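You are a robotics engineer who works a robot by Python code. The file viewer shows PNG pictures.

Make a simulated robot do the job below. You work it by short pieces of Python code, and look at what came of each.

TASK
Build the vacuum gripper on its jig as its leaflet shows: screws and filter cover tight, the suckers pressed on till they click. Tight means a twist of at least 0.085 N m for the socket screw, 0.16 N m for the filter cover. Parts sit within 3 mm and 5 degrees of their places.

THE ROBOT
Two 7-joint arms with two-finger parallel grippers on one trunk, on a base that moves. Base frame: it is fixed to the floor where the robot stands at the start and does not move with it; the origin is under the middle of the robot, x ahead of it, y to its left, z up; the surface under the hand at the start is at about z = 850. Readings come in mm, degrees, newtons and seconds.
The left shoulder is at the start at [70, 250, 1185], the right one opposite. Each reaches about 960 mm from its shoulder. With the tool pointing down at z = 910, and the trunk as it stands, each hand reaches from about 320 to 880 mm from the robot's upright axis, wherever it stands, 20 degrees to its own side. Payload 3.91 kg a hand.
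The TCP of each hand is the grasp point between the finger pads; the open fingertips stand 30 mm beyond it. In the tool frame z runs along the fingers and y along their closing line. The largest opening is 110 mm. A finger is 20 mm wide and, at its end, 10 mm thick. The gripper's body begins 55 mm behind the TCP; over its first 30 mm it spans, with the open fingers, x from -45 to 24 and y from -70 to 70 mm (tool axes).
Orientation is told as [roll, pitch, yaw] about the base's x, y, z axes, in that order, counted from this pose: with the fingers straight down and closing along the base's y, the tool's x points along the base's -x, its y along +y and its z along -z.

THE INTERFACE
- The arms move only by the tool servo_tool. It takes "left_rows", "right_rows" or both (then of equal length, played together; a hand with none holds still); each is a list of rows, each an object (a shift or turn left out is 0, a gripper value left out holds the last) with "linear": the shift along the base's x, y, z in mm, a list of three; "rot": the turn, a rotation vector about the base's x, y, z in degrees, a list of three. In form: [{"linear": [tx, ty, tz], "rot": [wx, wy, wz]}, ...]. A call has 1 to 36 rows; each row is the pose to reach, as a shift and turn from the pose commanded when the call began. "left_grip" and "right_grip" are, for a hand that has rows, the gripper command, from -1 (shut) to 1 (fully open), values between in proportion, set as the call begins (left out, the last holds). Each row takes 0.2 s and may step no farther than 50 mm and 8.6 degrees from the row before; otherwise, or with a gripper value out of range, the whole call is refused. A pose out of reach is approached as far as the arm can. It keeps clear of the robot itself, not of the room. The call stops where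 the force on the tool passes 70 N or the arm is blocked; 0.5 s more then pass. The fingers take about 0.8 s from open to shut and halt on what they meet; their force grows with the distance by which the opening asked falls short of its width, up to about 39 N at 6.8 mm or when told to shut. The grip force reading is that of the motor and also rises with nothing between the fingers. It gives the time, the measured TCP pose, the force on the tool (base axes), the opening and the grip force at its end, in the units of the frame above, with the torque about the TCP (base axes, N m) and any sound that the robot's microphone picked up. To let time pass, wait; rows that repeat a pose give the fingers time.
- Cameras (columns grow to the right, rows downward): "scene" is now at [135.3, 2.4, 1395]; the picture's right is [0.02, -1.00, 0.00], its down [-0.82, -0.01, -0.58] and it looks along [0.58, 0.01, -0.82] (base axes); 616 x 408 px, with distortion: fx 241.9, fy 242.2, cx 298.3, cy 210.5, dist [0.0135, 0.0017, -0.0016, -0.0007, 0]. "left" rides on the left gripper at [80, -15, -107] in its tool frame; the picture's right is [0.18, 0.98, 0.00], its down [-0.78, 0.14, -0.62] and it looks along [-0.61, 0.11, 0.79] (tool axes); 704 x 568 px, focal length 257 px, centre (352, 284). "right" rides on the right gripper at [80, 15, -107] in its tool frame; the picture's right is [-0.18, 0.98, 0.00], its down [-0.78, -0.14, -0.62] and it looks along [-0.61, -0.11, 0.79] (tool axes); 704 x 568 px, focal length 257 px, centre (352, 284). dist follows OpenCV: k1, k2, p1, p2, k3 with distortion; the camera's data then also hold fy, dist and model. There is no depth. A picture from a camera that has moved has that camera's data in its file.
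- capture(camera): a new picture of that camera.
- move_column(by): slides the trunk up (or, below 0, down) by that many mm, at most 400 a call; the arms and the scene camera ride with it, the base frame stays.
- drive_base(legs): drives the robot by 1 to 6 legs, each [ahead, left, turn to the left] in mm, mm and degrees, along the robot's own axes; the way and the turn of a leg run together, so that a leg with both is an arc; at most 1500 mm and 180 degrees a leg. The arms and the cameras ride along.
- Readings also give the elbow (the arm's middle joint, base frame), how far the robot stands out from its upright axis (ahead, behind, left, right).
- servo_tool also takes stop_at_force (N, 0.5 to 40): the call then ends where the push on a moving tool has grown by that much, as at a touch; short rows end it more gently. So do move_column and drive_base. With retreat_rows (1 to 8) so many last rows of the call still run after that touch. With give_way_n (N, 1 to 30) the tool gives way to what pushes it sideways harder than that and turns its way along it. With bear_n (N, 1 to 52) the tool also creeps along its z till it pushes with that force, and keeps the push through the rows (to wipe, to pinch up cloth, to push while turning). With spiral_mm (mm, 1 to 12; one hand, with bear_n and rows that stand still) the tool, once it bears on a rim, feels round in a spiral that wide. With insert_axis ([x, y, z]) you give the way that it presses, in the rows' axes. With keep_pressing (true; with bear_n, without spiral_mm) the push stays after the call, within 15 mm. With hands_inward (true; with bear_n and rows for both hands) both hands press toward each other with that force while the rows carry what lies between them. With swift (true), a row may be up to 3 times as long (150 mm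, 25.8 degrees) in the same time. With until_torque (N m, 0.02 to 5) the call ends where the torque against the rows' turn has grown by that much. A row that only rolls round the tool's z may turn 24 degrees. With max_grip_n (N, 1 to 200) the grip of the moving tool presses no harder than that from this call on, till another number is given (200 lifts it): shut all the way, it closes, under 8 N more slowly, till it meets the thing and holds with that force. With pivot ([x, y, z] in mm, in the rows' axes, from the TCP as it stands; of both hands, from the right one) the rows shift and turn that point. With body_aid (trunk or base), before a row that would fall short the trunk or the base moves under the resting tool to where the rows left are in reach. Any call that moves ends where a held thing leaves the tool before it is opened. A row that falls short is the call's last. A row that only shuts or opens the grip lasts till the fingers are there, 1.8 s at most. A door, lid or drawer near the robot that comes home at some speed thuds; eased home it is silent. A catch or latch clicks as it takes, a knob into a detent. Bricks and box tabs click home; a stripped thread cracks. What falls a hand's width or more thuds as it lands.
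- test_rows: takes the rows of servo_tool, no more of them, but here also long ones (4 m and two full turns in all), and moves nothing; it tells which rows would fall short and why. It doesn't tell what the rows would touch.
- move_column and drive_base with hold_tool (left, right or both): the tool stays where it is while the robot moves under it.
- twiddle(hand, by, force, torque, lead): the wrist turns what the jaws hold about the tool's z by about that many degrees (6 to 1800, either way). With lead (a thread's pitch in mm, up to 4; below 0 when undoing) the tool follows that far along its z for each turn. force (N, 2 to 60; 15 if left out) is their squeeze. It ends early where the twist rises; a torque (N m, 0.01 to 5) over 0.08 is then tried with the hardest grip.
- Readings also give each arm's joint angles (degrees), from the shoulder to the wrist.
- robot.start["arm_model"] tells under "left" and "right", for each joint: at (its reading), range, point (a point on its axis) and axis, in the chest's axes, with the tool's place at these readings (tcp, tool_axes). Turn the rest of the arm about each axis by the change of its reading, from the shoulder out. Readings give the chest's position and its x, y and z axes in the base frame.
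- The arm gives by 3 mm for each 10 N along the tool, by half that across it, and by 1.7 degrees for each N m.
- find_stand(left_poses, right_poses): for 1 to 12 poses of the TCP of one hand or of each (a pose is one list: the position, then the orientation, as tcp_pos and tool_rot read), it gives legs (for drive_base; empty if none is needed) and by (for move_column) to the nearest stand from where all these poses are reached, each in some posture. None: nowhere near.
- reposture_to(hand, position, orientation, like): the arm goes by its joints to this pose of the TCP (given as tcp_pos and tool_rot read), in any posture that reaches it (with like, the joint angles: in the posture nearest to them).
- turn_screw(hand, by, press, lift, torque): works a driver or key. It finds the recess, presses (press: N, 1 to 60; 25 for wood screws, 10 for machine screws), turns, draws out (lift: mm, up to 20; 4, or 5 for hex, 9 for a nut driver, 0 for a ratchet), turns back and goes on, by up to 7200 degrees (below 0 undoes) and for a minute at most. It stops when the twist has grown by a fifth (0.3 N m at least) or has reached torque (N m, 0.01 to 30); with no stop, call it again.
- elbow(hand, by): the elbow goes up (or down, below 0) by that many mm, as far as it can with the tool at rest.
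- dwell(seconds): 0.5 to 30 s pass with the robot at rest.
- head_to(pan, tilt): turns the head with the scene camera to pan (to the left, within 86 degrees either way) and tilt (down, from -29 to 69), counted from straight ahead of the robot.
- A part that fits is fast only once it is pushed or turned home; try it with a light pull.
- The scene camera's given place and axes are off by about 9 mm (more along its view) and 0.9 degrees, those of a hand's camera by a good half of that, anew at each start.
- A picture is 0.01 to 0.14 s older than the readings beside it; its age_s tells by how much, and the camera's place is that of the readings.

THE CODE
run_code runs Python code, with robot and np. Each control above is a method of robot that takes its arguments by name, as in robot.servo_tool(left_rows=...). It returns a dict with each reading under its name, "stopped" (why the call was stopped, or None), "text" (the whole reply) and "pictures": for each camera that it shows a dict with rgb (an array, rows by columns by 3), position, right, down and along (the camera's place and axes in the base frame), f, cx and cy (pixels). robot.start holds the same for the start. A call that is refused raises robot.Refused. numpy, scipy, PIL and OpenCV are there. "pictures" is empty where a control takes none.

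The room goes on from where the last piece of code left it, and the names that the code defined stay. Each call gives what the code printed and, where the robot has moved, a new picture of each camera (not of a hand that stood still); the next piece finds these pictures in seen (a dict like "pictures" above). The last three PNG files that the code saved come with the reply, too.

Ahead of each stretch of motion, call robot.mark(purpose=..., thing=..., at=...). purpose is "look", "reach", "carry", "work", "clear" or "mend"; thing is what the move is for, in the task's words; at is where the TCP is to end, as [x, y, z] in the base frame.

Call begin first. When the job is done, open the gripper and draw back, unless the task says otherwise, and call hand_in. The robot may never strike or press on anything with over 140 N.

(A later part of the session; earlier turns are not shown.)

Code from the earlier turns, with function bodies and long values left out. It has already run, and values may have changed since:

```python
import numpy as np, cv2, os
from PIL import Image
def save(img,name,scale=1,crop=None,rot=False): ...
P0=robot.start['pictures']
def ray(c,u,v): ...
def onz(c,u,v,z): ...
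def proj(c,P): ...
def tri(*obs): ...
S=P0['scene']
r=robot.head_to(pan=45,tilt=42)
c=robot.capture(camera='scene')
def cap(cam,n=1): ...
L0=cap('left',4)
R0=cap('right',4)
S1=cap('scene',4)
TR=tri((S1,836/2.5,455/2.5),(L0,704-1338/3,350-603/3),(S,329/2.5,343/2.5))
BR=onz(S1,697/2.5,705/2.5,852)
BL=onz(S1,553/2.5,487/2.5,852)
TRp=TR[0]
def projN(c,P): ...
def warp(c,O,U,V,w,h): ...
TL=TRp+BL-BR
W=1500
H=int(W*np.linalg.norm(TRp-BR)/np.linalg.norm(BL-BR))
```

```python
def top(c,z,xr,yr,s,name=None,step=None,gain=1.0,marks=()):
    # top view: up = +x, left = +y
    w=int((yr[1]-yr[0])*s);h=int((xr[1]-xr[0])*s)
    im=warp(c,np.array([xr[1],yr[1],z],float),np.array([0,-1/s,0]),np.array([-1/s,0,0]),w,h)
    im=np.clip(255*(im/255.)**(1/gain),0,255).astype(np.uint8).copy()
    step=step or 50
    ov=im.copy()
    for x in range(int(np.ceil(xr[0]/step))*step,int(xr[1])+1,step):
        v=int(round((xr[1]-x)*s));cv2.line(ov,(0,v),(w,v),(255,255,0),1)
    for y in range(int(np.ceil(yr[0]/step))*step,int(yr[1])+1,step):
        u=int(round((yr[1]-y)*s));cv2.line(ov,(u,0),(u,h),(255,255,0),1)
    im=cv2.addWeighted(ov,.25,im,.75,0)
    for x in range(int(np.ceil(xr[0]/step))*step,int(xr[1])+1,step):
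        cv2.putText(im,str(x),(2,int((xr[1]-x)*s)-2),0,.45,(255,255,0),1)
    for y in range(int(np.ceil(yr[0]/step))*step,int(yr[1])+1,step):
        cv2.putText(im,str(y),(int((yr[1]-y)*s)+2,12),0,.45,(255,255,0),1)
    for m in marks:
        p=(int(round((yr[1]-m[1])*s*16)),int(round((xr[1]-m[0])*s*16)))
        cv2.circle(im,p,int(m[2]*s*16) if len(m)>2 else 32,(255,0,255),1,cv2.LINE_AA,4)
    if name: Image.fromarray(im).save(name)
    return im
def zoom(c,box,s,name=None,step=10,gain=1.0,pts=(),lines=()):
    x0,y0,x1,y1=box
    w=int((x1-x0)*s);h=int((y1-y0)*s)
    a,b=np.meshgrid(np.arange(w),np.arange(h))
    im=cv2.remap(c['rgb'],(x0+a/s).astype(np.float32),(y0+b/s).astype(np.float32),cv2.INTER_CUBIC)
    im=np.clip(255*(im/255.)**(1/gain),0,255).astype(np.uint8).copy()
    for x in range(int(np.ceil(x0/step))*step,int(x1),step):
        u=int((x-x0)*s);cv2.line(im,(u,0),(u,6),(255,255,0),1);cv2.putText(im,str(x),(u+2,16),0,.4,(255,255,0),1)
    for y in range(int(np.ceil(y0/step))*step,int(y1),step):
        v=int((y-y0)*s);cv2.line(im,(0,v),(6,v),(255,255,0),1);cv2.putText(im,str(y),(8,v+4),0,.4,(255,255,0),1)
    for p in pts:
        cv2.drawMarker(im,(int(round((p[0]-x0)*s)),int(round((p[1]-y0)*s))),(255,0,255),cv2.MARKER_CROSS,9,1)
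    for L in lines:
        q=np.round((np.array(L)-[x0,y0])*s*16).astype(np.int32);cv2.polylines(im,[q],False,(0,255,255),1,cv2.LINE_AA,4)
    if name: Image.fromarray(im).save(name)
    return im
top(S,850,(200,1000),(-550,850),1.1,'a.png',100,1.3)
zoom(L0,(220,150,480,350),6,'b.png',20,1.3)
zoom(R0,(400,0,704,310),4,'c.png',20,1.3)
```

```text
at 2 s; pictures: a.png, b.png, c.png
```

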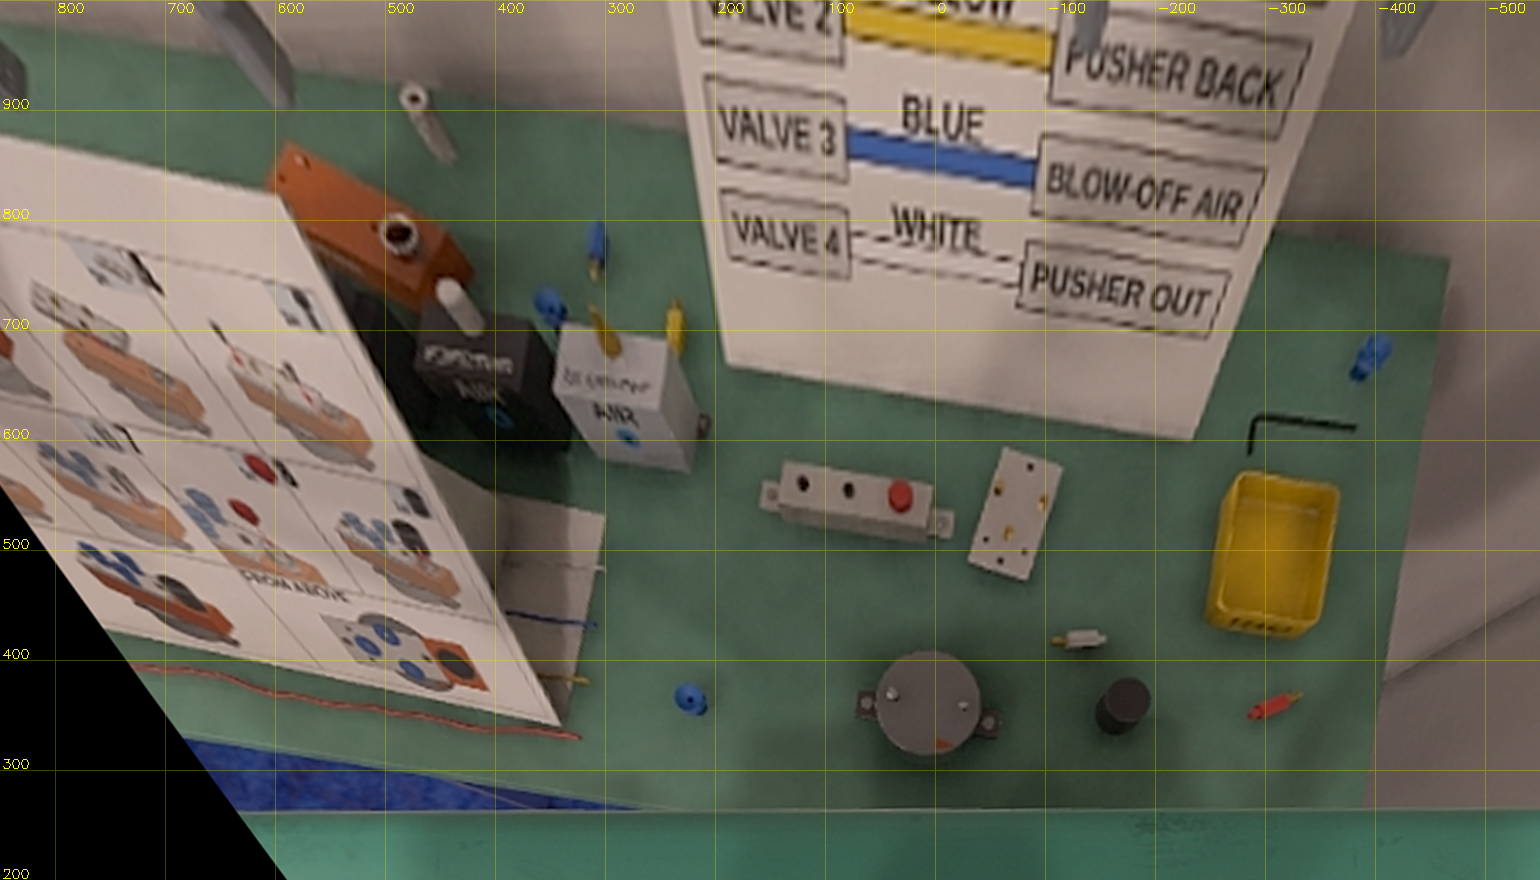

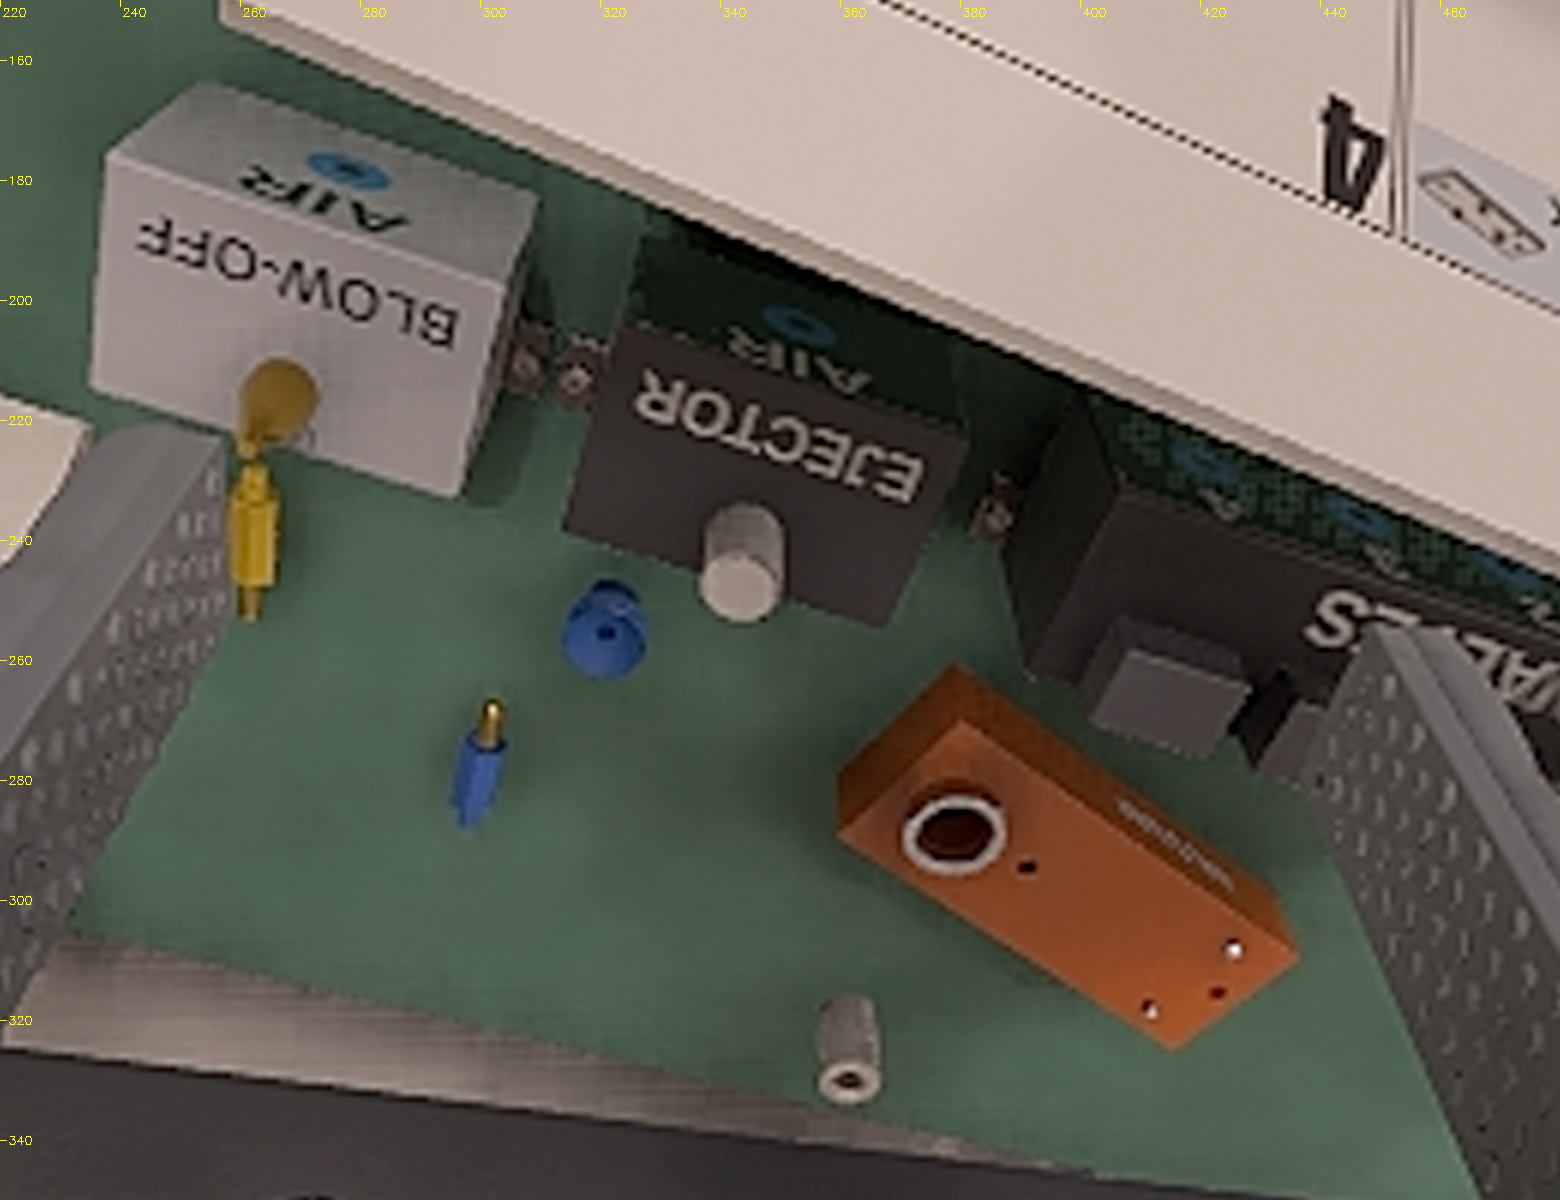

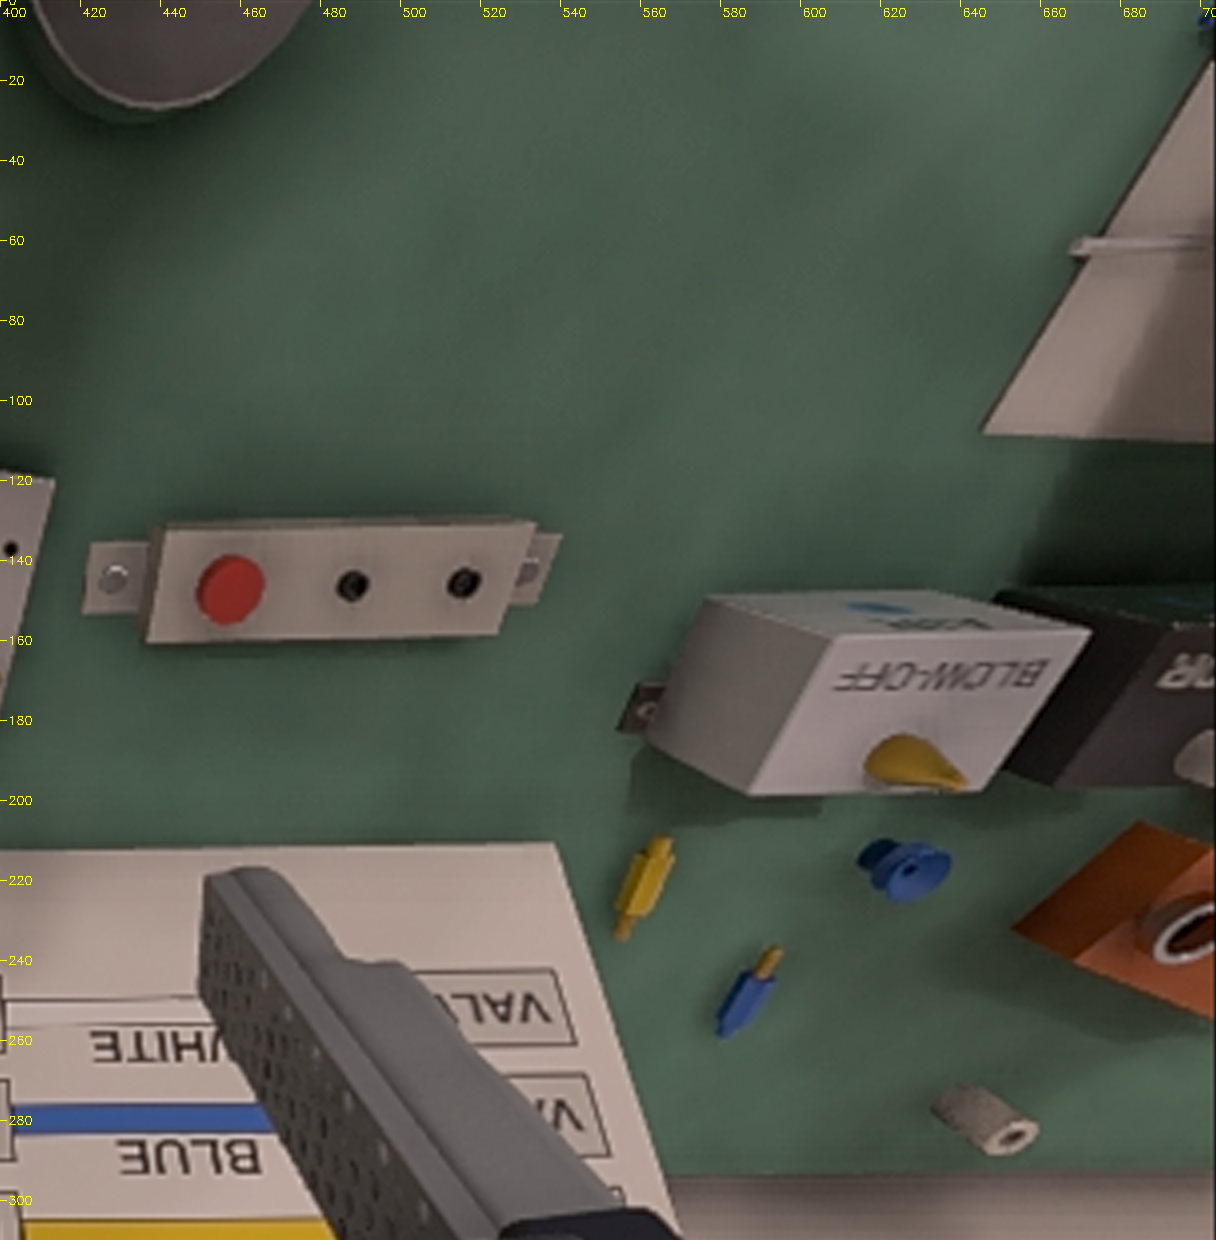

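```python
zoom(L0,(0,20,260,230),6,'a.png',20,1.3)
zoom(S,(120,100,350,300),6,'b.png',20,1.3)
zoom(R0,(160,0,430,280),4,'c.png',20,1.3)
```

```text
at 2 s; pictures: a.png, b.png, c.png
```

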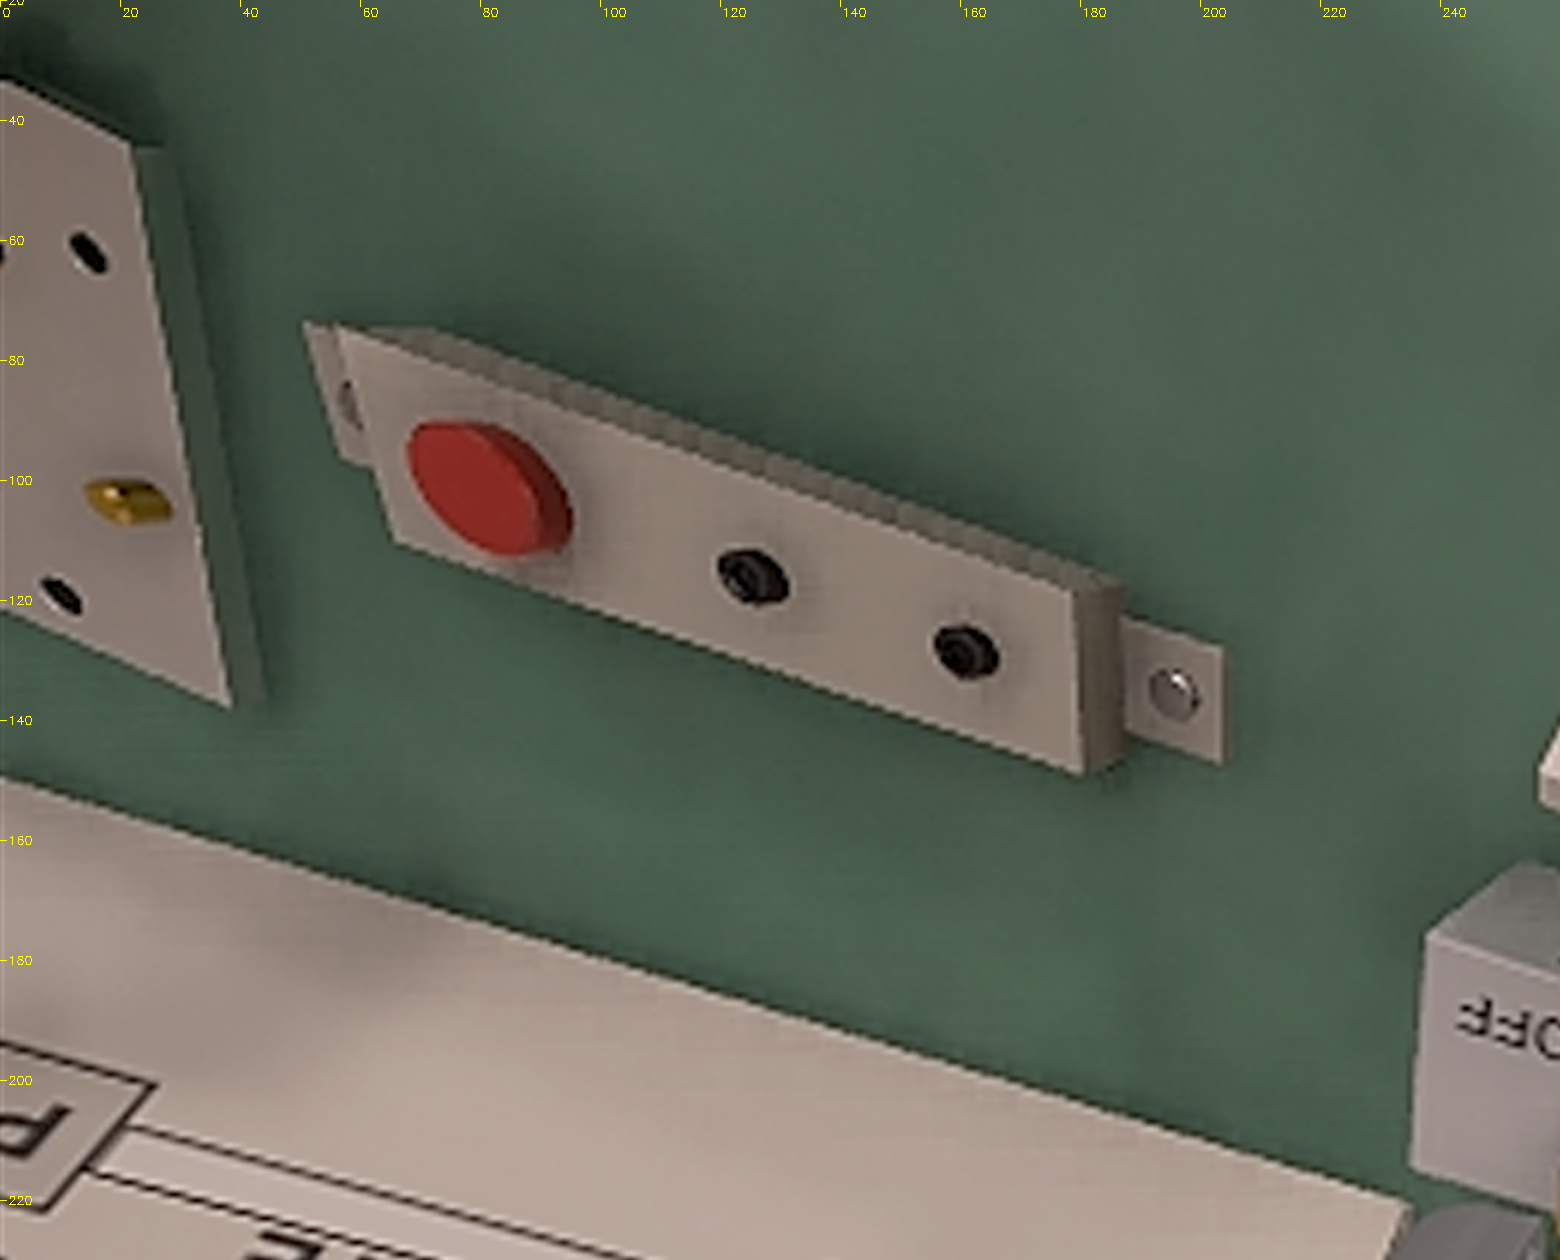

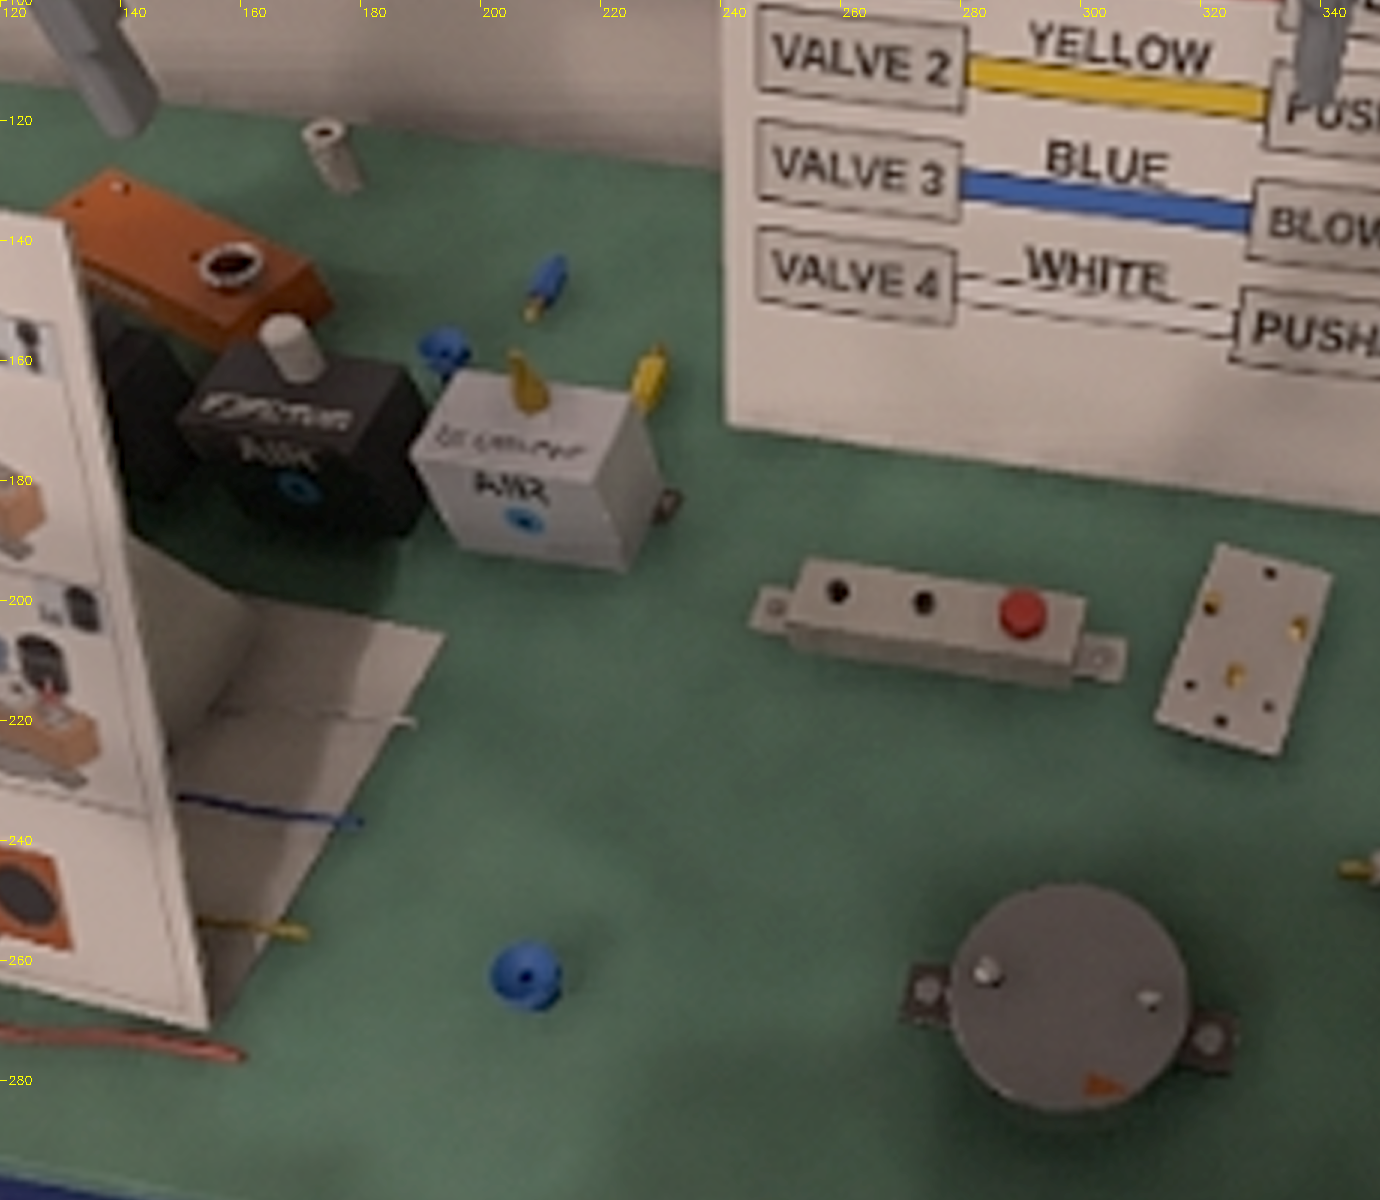

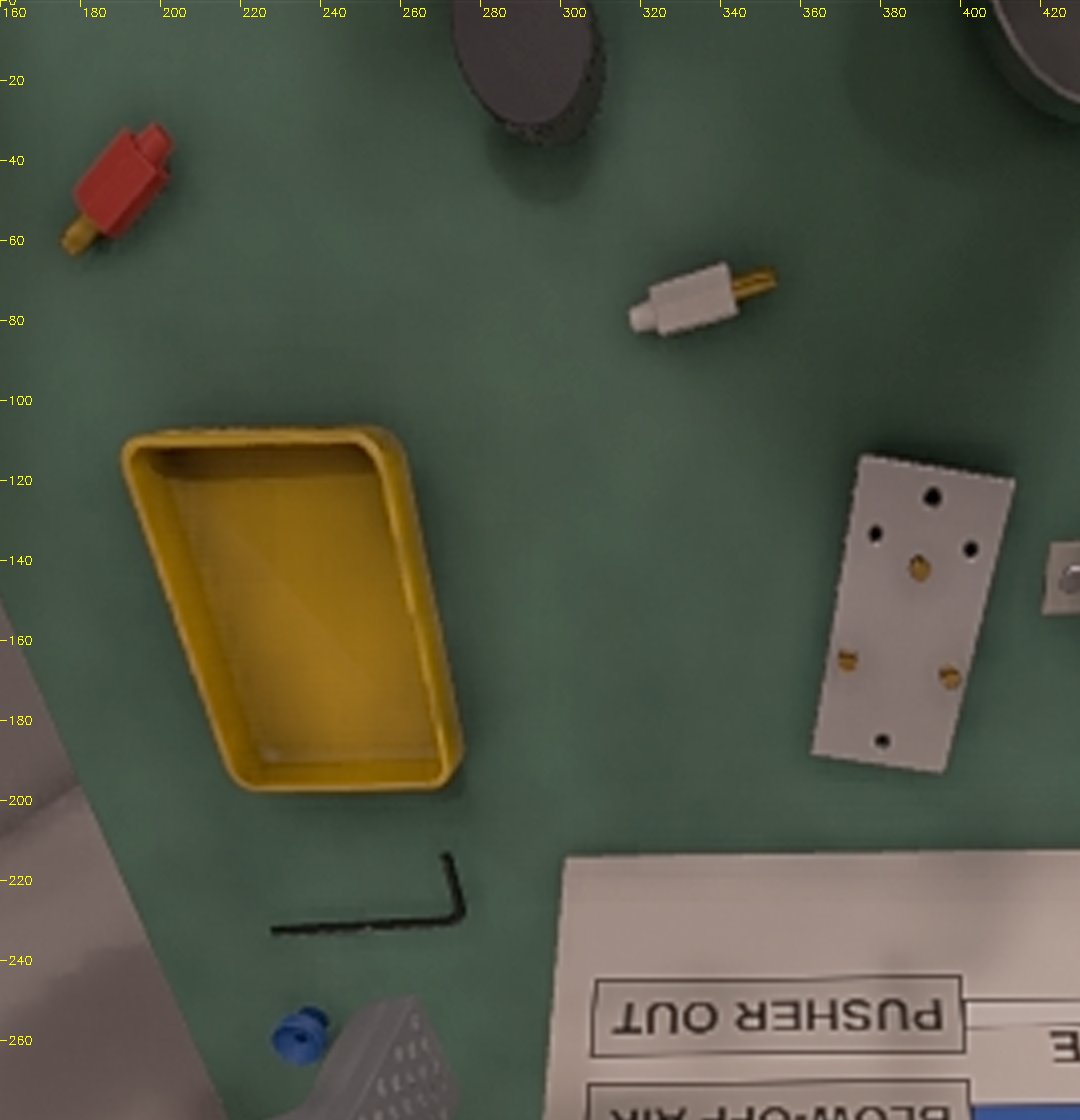

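```python
from scipy.spatial.transform import Rotation as Rot
from scipy.optimize import least_squares
VIEWS={'S':('scene',S),'S1':('scene',S1),'L0':('left',L0),'R0':('right',R0)}
OBS=[]
def add(view,box0,s,sig=0.5,**pts):
    global OBS
    for n,(a,b) in pts.items():
        OBS=[o for o in OBS if not(o[0]==view and o[1]==n)]
        OBS.append((view,n,box0[0]+a/s,box0[1]+b/s,sig))
add('L0',(220,150),6,boFR=(106,155),boFL=(505,284),boBL=(458,497),boBR=(90,385),sBhole=(606,633),filtTop=(849,1080),ring=(954,834),bodyBRb=(837,776),bodyBRt=(837,834),bodyFRb=(955,660),bodyFRt=(962,722),bodyBLt=(1173,1050),bodyFLt=(1299,958),h1=(1027,867),h2=(1217,993),ejTop=(741,586),leafTR=(220,2))
add('L0',(0,20),6,scr1=(960,650),scr2=(743,576),red=(474,488),holdFL=(1072,592),holdBL=(1084,773),holdBR=(394,541),holdFR=(335,325),plFL=(130,145),plBL=(233,709),plH2=(62,596),plD1=(88,253),signL=(1411,1205))
add('R0',(400,0),4,boFR=(832,634),boFL=(1091,629),boBL=(982,790),boBR=(749,794),sBhole=(910,870),filtTop=(1012,1136),bodyBRb=(1013,929),bodyBRt=(1074,960),bodyFRb=(1139,820),scr1=(466,583),scr2=(354,586),red=(232,592),holdFL=(535,523),holdBL=(498,634),holdBR=(147,642),holdFR=(164,531),signL=(555,843),footC=(981,433),boltR=(114,579))
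add('R0',(160,0),4,plFL=(1015,480),plFR=(861,455),plBR=(811,753),plBL=(944,772),plH2=(882,741),plH1=(932,497),plD1=(970,549),plD2=(875,534),signR=(566,857))
add('S',(120,100),6,boFR=(594,482),boFL=(411,454),boBL=(460,369),boBR=(630,392),sBhole=(444,349),filtTop=(324,132),ring=(231,264),bodyBRb=(334,303),bodyBRt=(314,262),bodyBLt=(112,168),h1=(195,256),h2=(79,203),ejTop=(282,329),leafTR=(66,221),scr1=(837,590),scr2=(924,601),red=(1023,610),holdFL=(787,624),holdBL=(807,560),holdBR=(1087,597),holdFR=(1077,661),plFL=(1155,719),plFR=(1279,753),plBR=(1333,574),plBL=(1220,543),plH2=(1270,573),plH1=(1221,721),plD1=(1190,685),plD2=(1269,707),signL=(727,424),footC=(445,636),boltR=(1102,658))
add('S',(0,0),2.5,sig=.7,signR=(954,474),signTL=(601,135))
add('S1',(0,0),2.5,sig=.7,leafTR=(836,455),scr1=(997,709),scr2=(1032,741),red=(1077,777),plFL=(1117,873),plFR=(1183,944),plBR=(1265,877),plBL=(1198,815),signL=(987,613),signR=(1459,973),footC=(841,626),filtTop=(903,440),ring=(851,469),signTL=(1158,375))
CAL={k:np.zeros(6) for k in('scene','left','right')}
def fix(c,cam,cal=None):
    p=(cal or CAL)[cam]; M=np.stack([c['right'],c['down'],c['along']],1)
    U,_,Vt=np.linalg.svd(M);M=U@Vt
    d=dict(c); d['position']=np.array(c['position'])+M@p[:3]; M2=M@Rot.from_rotvec(np.radians(p[3:])).as_matrix()
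    d['right'],d['down'],d['along']=M2.T; return d
PTS={}; EXTRA=[]
def BA(verbose=True,show=None):
    global CAL
    names=sorted({o[1] for o in OBS}); names=[n for n in names if sum(o[1]==n for o in OBS)>=2 or n in PTS]
    for n in names:
        if n not in PTS: PTS[n]=tri(*[(fix(VIEWS[o[0]][1],VIEWS[o[0]][0]),o[2],o[3]) for o in OBS if o[1]==n])[0]
    idx={n:i for i,n in enumerate(names)}
    vs=sorted({o[0] for o in OBS}); 
    G={v:[o for o in OBS if o[0]==v and o[1] in idx] for v in vs}; vs=[v for v in vs if G[v]]
    GA={v:(np.array([idx[o[1]] for o in G[v]]),np.array([o[2:5] for o in G[v]])) for v in vs}
    cams=['scene','left','right']
    sg=np.array([5,5,8,.6,.6,.6]+[3,3,4,.35,.35,.35]*2)
    def un(x): return {k:x[6*i:6*i+6] for i,k in enumerate(cams)},x[18:].reshape(-1,3)
    def prj(c,P):
        q=P-c['position']; X=np.stack([q@c['right'],q@c['down'],q@c['along']],-1)
        x=X[...,0]/X[...,2];y=X[...,1]/X[...,2]
        if 'dist' in c:
            k1,k2,p1,p2,k3=c['dist'];r2=x*x+y*y;f=1+k1*r2+k2*r2*r2
            x,y=x*f+2*p1*x*y+p2*(r2+2*x*x),y*f+p1*(r2+2*y*y)+2*p2*x*y
        return np.stack([c['cx']+c['f']*x-.5,c['cy']+c.get('fy',c['f'])*y-.5],-1)+.5
    def res(x,det=False):
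        cal,P=un(x);out=[];D={}
        for v in vs:
            e=prj(fix(VIEWS[v][1],VIEWS[v][0],cal),P[GA[v][0]])-GA[v][1][:,:2];D[v]=e
            out.append((e/GA[v][1][:,2:]).ravel())
        if det: return D
        out.append(x[:18]/sg)
        PD={n:P[i] for n,i in idx.items()}
        for f in EXTRA: out.append(np.atleast_1d(f(PD)))
        return np.concatenate(out)
    x0=np.concatenate([CAL[k] for k in cams]+[PTS[n] for n in names])
    r=least_squares(res,x0,loss='soft_l1',f_scale=2.)
    CAL,P=un(r.x)
    for n in names: PTS[n]=P[idx[n]]
    sd=np.sqrt(np.diag(np.linalg.pinv(r.jac.T@r.jac)))
    if verbose:
        for i,k in enumerate(cams): print(k,CAL[k],'+-',sd[6*i:6*i+6])
        D=res(r.x,True)
        print(' '.join('%s:%.2f%s'%(v,np.sqrt((D[v]**2).mean()),[G[v][i][1] for i in np.where(np.linalg.norm(D[v],axis=1)>1.8)[0]] or '') for v in vs))
        for n in (names if show is None else show): print(n,PTS[n],sd[18+3*idx[n]:21+3*idx[n]])
BA()
```

```text
scene [12.51  7.83 -6.39 -0.69  0.35 -0.26] +- [1.84 2.56 2.   0.19 0.19 0.15]
left [-1.19 -1.12  1.1   0.15 -0.12 -0.07] +- [2.37 2.42 3.08 0.23 0.24 0.16]
right [ 0.08  1.57  0.36 -0.56  0.07 -0.19] +- [2.13 2.51 2.71 0.31 0.25 0.18]
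L0:0.12 R0:0.13 S:0.22 S1:0.31
boBL [609.39 274.54 920.35] [3.93 2.61 4.17]
boBR [596.18 191.82 920.86] [3.73 2.26 4.04]
boFL [556.44 282.19 920.39] [3.54 2.52 4.18]
boFR [544.06 199.49 919.63] [3.37 2.14 4.04]
bodyBLt [792.35 520.55 885.35] [9.37 6.74 7.87]
bodyBRb [718.51 388.95 858.31] [5.4  3.79 5.16]
bodyBRt [718.12 388.23 887.98] [5.28 3.72 4.84]
bodyFRb [670.66 415.86 856.7 ] [5.04 4.   5.34]
boltR [498.33 -22.61 859.34] [3.42 2.11 5.61]
ejTop [606.72 342.82 944.95] [4.23 3.02 4.66]
filtTop [822.47 413.32 889.51] [6.4  4.17 4.98]
footC [504.91 275.12 858.05] [3.54 2.95 5.08]
h1 [719.9  448.45 888.36] [6.7  4.75 6.46]
h2 [762.66 525.71 886.09] [8.76 6.77 7.84]
holdBL [537.13 112.94 878.16] [3.4  1.99 4.33]
holdBR [517.37 -14.92 878.88] [3.34 2.03 4.45]
holdFL [502.11 117.72 877.44] [3.16 1.91 4.32]
holdFR [482.05  -9.91 878.19] [3.1  1.94 4.45]
leafTR [ 464.78  283.35 1116.77] [2.64 2.19 3.07]
plBL [560.36 -76.8  865.93] [3.76 2.35 4.7 ]
plBR [ 542.37 -129.37  867.53] [4.02 2.59 5.62]
plD1 [480.16 -61.52 866.24] [3.18 2.1  4.67]
plD2 [469.53 -95.15 866.05] [3.19 2.23 5.59]
plFL [461.69 -44.9  865.89] [3.04 1.98 4.63]
plFR [444.52 -97.49 869.41] [2.96 2.15 5.02]
plH1 [461.62 -73.98 866.37] [3.09 2.13 5.48]
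plH2 [ 543.17 -100.39  866.57] [3.67 2.43 4.77]
red [503.32  12.27 887.21] [3.2  1.92 4.33]
ring [705.15 421.08 896.33] [6.16 4.24 5.98]
sBhole [668.4  311.5  874.69] [4.64 3.03 4.7 ]
scr1 [516.18  95.42 882.9 ] [3.25 1.91 4.28]
scr2 [510.1   56.12 883.45] [3.22 1.9  4.31]
signL [636.46 167.08 861.08] [4.21 2.35 4.55]
signR [ 566.56 -240.52  870.64] [4.89 3.9  6.78]
signTL [ 795.49  144.73 1112.47] [27.36  5.83 12.26]
at 2 s; pictures: none, as the robot has not moved
```

```python
zoom(L0,(90,200,620,450),3,'a.png',20,1.5)
zoom(R0,(120,190,650,440),3,'b.png',20,1.5)
```

```text
at 2 s; pictures: a.png, b.png
```

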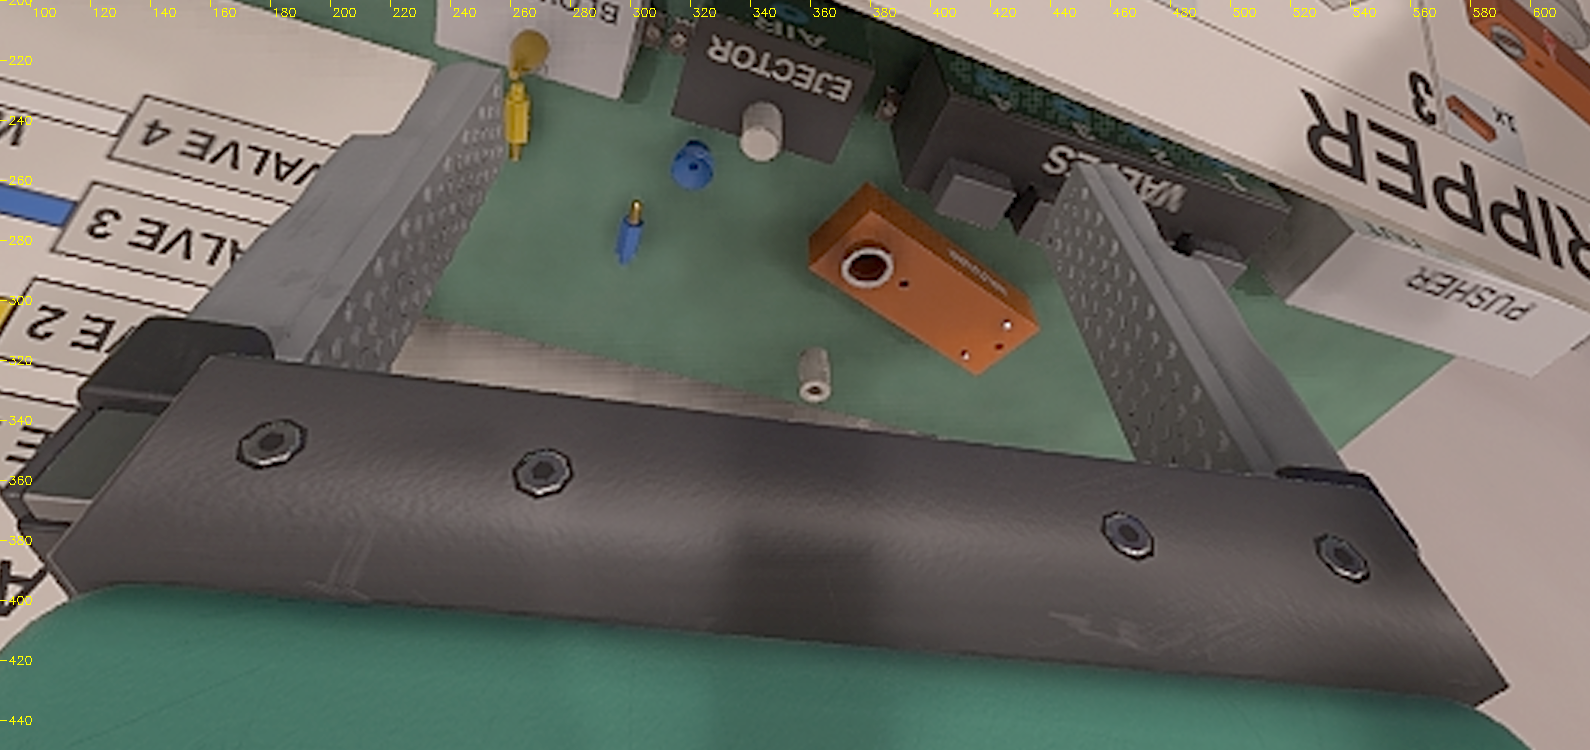

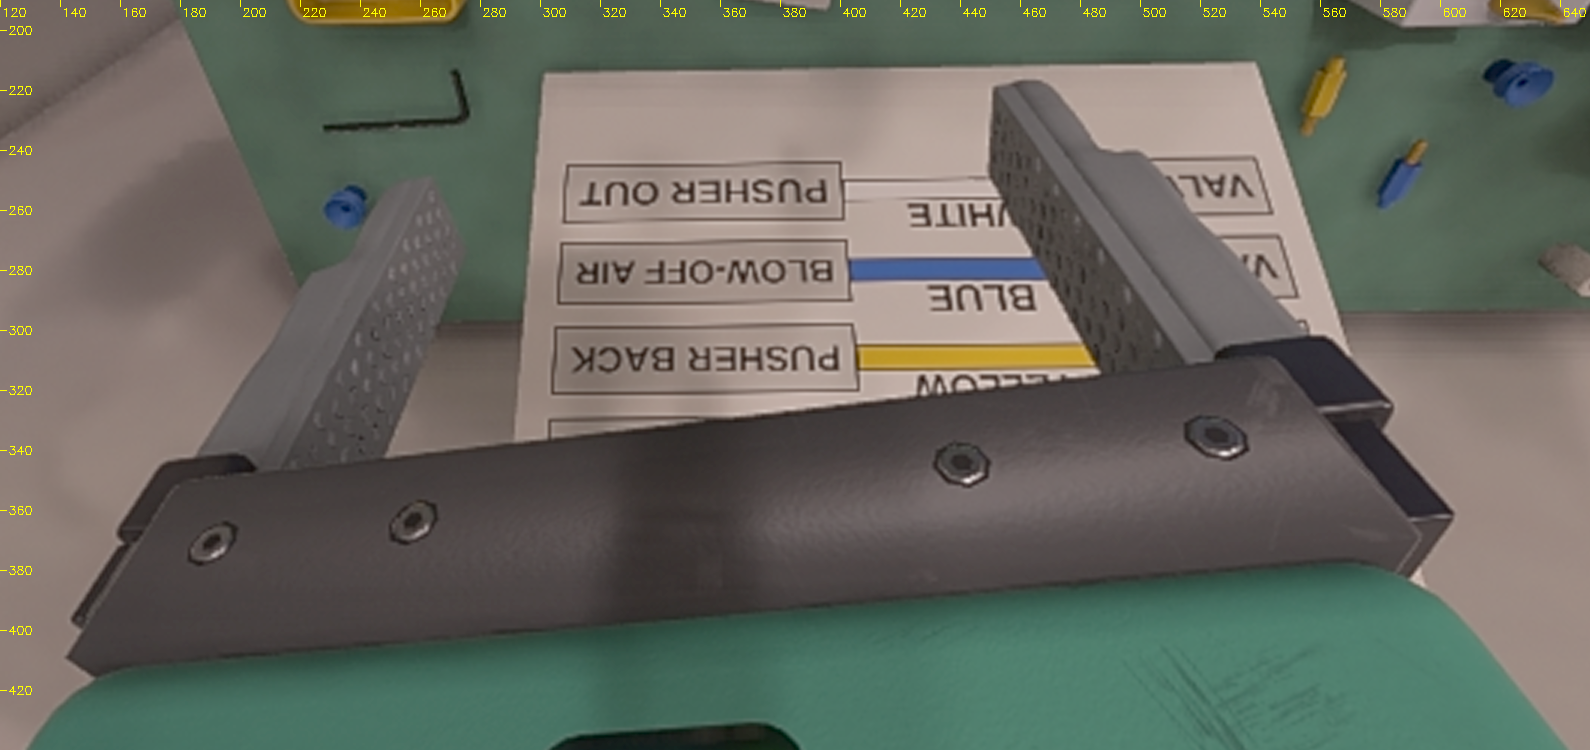

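```python
R_DOWN=np.diag([-1.,1,-1])
def Rtool(rpy): return Rot.from_euler('xyz',rpy,degrees=True).as_matrix()@R_DOWN
def rpy_of(R): return Rot.from_matrix(R@R_DOWN.T).as_euler('xyz',degrees=True)
st=robot.capture(camera='left'); print([k for k in st.keys()])
def toolview(c,hand,rd):
    R=Rtool(rd[hand+'_tool_rot']);p=np.array(rd[hand+'_tcp_pos']);d=dict(c)
    d['position']=R.T@(c['position']-p)
    for k in('right','down','along'): d[k]=R.T@c[k]
    return d
LT=toolview(L0,'left',r);RT=toolview(R0,'right',r)
for c in (LT,RT,toolview(P0['left'],'left',robot.start),toolview(P0['right'],'right',robot.start)): print(c['position'],c['right']*100,c['down']*100,c['along']*100)
VIEWS['LT']=('left',LT);VIEWS['RT']=('right',RT)
add('LT',(90,200),3,g1=(272,442),g2=(542,471),g3=(1127,534),g4=(1341,556))
add('RT',(120,190),3,g1=(213,542),g2=(413,521),g3=(961,463),g4=(1216,436))
add('LT',(90,200),3,sig=1,tFm=(502,68),tFp=(1075,163),tBm=(503,155),tBp=(1046,240),um=(48,556),up=(1508,686))
add('RT',(120,190),3,sig=1,tFm=(434,177),tFp=(993,88),tBm=(465,255),tBp=(988,175),um=(67,657),up=(1422,533))
M_=np.array([1,-1,1])
def ex_tool(P):
    o=[(P['g1']-P['g4']*M_)/.05,(P['g2']-P['g3']*M_)/.05,(P['g1']-P['g2'])[[0,2]]/.05,(P['um']-P['up']*M_)/.1,(P['tFm']-P['tFp']*M_)/.1,(P['tBm']-P['tBp']*M_)/.1,
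       (P['tFp']-P['tBp']*[-1,1,1])/.3,(P['tFp']-[9.5,55,29.5])/[1,.3,.7]]
    return np.concatenate(o)
EXTRA=[ex_tool]
BA(show=['g1','g2','g3','g4','tFp','tBp','um','footC','bodyBRb','bodyFRb','bodyBRt','plFL','plBL','signL','leafTR','scr1','scr2','red','filtTop','sBhole'])
```

```text
['stopped', 'text', 'taken', 'pictures']
[  79.8   -13.45 -109.1 ] [17.63 98.44  0.07] [-77.63  13.94 -61.48] [-60.52  10.78  78.87]
[  81.39   14.61 -106.38] [-17.81  98.4   -0.02] [-77.64 -14.07 -61.42] [-60.45 -10.92  78.91]
[  79.9   -13.55 -109.  ] [17.63 98.44  0.02] [-77.56  13.91 -61.57] [-60.61  10.84  78.8 ]
[  81.39   14.7  -106.26] [-17.82  98.4    0.06] [-77.58 -14.01 -61.53] [-60.53 -11.01  78.83]
scene [12.7  11.08 -4.43 -0.65  0.53 -0.05] +- [1.49 1.76 1.04 0.17 0.14 0.07]
left [-1.45 -3.17  8.17 -0.03 -0.23  0.05] +- [0.39 0.7  1.11 0.19 0.12 0.06]
right [-2.12  1.26  2.75 -0.69 -0.16 -0.22] +- [0.38 0.71 1.12 0.2  0.13 0.07]
L0:0.12 LT:0.52 R0:0.14 RT:0.34 S:0.22 S1:0.31
g1 [ 22.98 -45.15 -63.14] [1.19 0.94 1.22]
g2 [ 22.98 -24.78 -63.14] [1.19 0.52 1.22]
g3 [ 22.98  24.78 -63.15] [1.19 0.52 1.22]
g4 [ 22.98  45.16 -63.14] [1.19 0.94 1.22]
tFp [ 9.36 55.02 29.27] [0.3  0.28 0.69]
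tBp [-9.4  55.24 29.15] [0.31 0.39 0.75]
um [ 22.02 -54.54 -72.9 ] [1.25 1.15 1.15]
footC [508.35 275.1  850.03] [1.6  1.89 2.79]
bodyBRb [723.78 388.74 850.94] [2.27 1.46 2.75]
bodyFRb [675.59 415.83 849.32] [2.08 1.56 2.81]
bodyBRt [723.19 387.96 880.96] [2.18 1.38 2.57]
plFL [464.68 -47.61 855.8 ] [1.25 0.71 1.86]
plBL [564.45 -80.36 856.09] [1.46 0.89 2.  ]
signL [641.17 165.99 852.86] [1.56 0.84 2.09]
leafTR [ 467.58  283.82 1111.04] [0.62 0.46 1.46]
scr1 [519.79  94.3  874.25] [1.18 0.68 1.73]
scr2 [513.63  54.62 874.53] [1.19 0.68 1.73]
red [506.75  10.28 878.  ] [1.2  0.69 1.74]
filtTop [828.24 412.79 882.71] [2.91 1.67 2.85]
sBhole [673.21 311.12 867.28] [1.79 1.05 2.34]
at 2 s; pictures: none, as the robot has not moved
```

```python
def F(v): return fix(VIEWS[v][1],VIEWS[v][0])
L=F('L0')
def pz(v,box0,s,z,*pts): 
    return np.array([onz(F(v),box0[0]+a/s,box0[1]+b/s,z) for a,b in pts])
bc=pz('L0',(220,150),6,881,(837,834),(962,722),(1299,958),(1173,1050));print(bc,bc.mean(0),[np.linalg.norm(bc[i]-bc[i-1]) for i in range(4)])
ax=(bc[2]+bc[3]-bc[0]-bc[1]);print('body axis',np.degrees(np.arctan2(ax[1],ax[0])))
print('back edge',pz('L0',(90,200),3,850,(420,317),(940,437)),pz('R0',(120,190),3,850,(440,322),(1590,311)))
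print('valves bottom',pz('L0',(220,150),6,850,(1030,675)),'top',pz('L0',(220,150),6,913,(1123,484),(1050,640)),pz('L0',(220,150),6,930,(1090,720),(1210,760),(1250,690),(1130,648)))
print('leaflet',pz('S1',(0,0),2.5,1111,(625,289)),pz('S1',(0,0),2.5,852,(697,705),(553,487)),pz('L0',(0,0),1,1111,(703,340)))
print('front edge',pz('S',(0,0),2.5,850,(0,688),(440,764)),pz('S1',(0,0),2.5,850,(480,490),(690,820)))
print('sign',PTS['signTL'],PTS['signR'],pz('S',(0,0),2.5,PTS['signTL'][2],(1033,175)))
print('jig',pz('S',(120,100),6,853,(928,990),(1210,1038)),pz('S',(120,100),6,880,(950,995),(1190,995),(1070,884),(1070,1110),(988,970),(1150,997)))
print('sA',pz('S',(120,100),6,868,(526,975)),'sC',pz('R0',(160,0),4,868,(300,1040)),'cover',pz('S',(0,0),2.5,885,(935,666)))
print({k:PTS[k] for k in ('ejTop','boBL','ring','plFR','plBR')})
print(robot.find_stand(left_poses=[[735,470,885,0,0,60],[828,413,895,0,0,0],[673,311,885,0,0,0]]))
```

```text
[[723.06 388.09 881.  ]
 [676.05 415.5  881.  ]
 [747.   545.37 881.  ]
 [795.53 519.17 881.  ]] [735.41 467.03 881.  ] [np.float64(149.77928229830025), np.float64(54.41912378373887), np.float64(147.98357281466554), np.float64(55.14449403186012)]
body axis 61.205223840807825
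back edge [[839.78 135.47 850.  ]
 [899.64 530.18 850.  ]] [[ 754.29 -388.6   850.  ]
 [ 891.29  463.83  850.  ]]
valves bottom [[675.85 439.41 850.  ]] top [[582.07 428.39 913.  ]
 [626.56 423.32 913.  ]] [[637.51 434.48 930.  ]
 [643.96 467.97 930.  ]
 [621.95 470.42 930.  ]
 [615.57 437.81 930.  ]]
leaflet [[ 551.16  682.94 1111.  ]] [[323.42 315.88 852.  ]
 [411.77 725.33 852.  ]] [[ 544.28  626.36 1111.  ]]
front edge [[309.33 650.57 850.  ]
 [247.81 246.2  850.  ]] [[335.02 795.32 850.  ]
 [243.7  236.33 850.  ]]
sign [ 793.03  140.89 1110.13] [ 572.59 -248.05  857.15] [[ 723.58 -274.78 1110.13]]
jig [[340.36  43.05 853.  ]
 [322.83 -66.32 853.  ]] [[327.72  32.11 880.  ]
 [329.18 -56.79 880.  ]
 [373.62 -11.69 880.  ]
 [285.81 -12.88 880.  ]
 [337.74  18.5  880.  ]
 [328.16 -41.94 880.  ]]
sA [[337.92 194.48 868.  ]] sC [[ 636.54 -402.02  868.  ]] cover [[ 327.98 -178.96  885.  ]]
{'ejTop': array([610.58, 342.66, 938.45]), 'boBL': array([613.54, 274.23, 913.28]), 'ring': array([709.83, 420.78, 889.72]), 'plFR': array([ 446.91, -100.95,  859.48]), 'plBR': array([ 546.86, -133.83,  856.48])}
{'stopped': None, 'text': 'legs: [[150.0, 75.0, 0.0]]\nby: 0.0', 'legs': [[150.0, 75.0, 0.0]], 'by': 0.0, 'pictures': {}}
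at 2 s; pictures: scene
```

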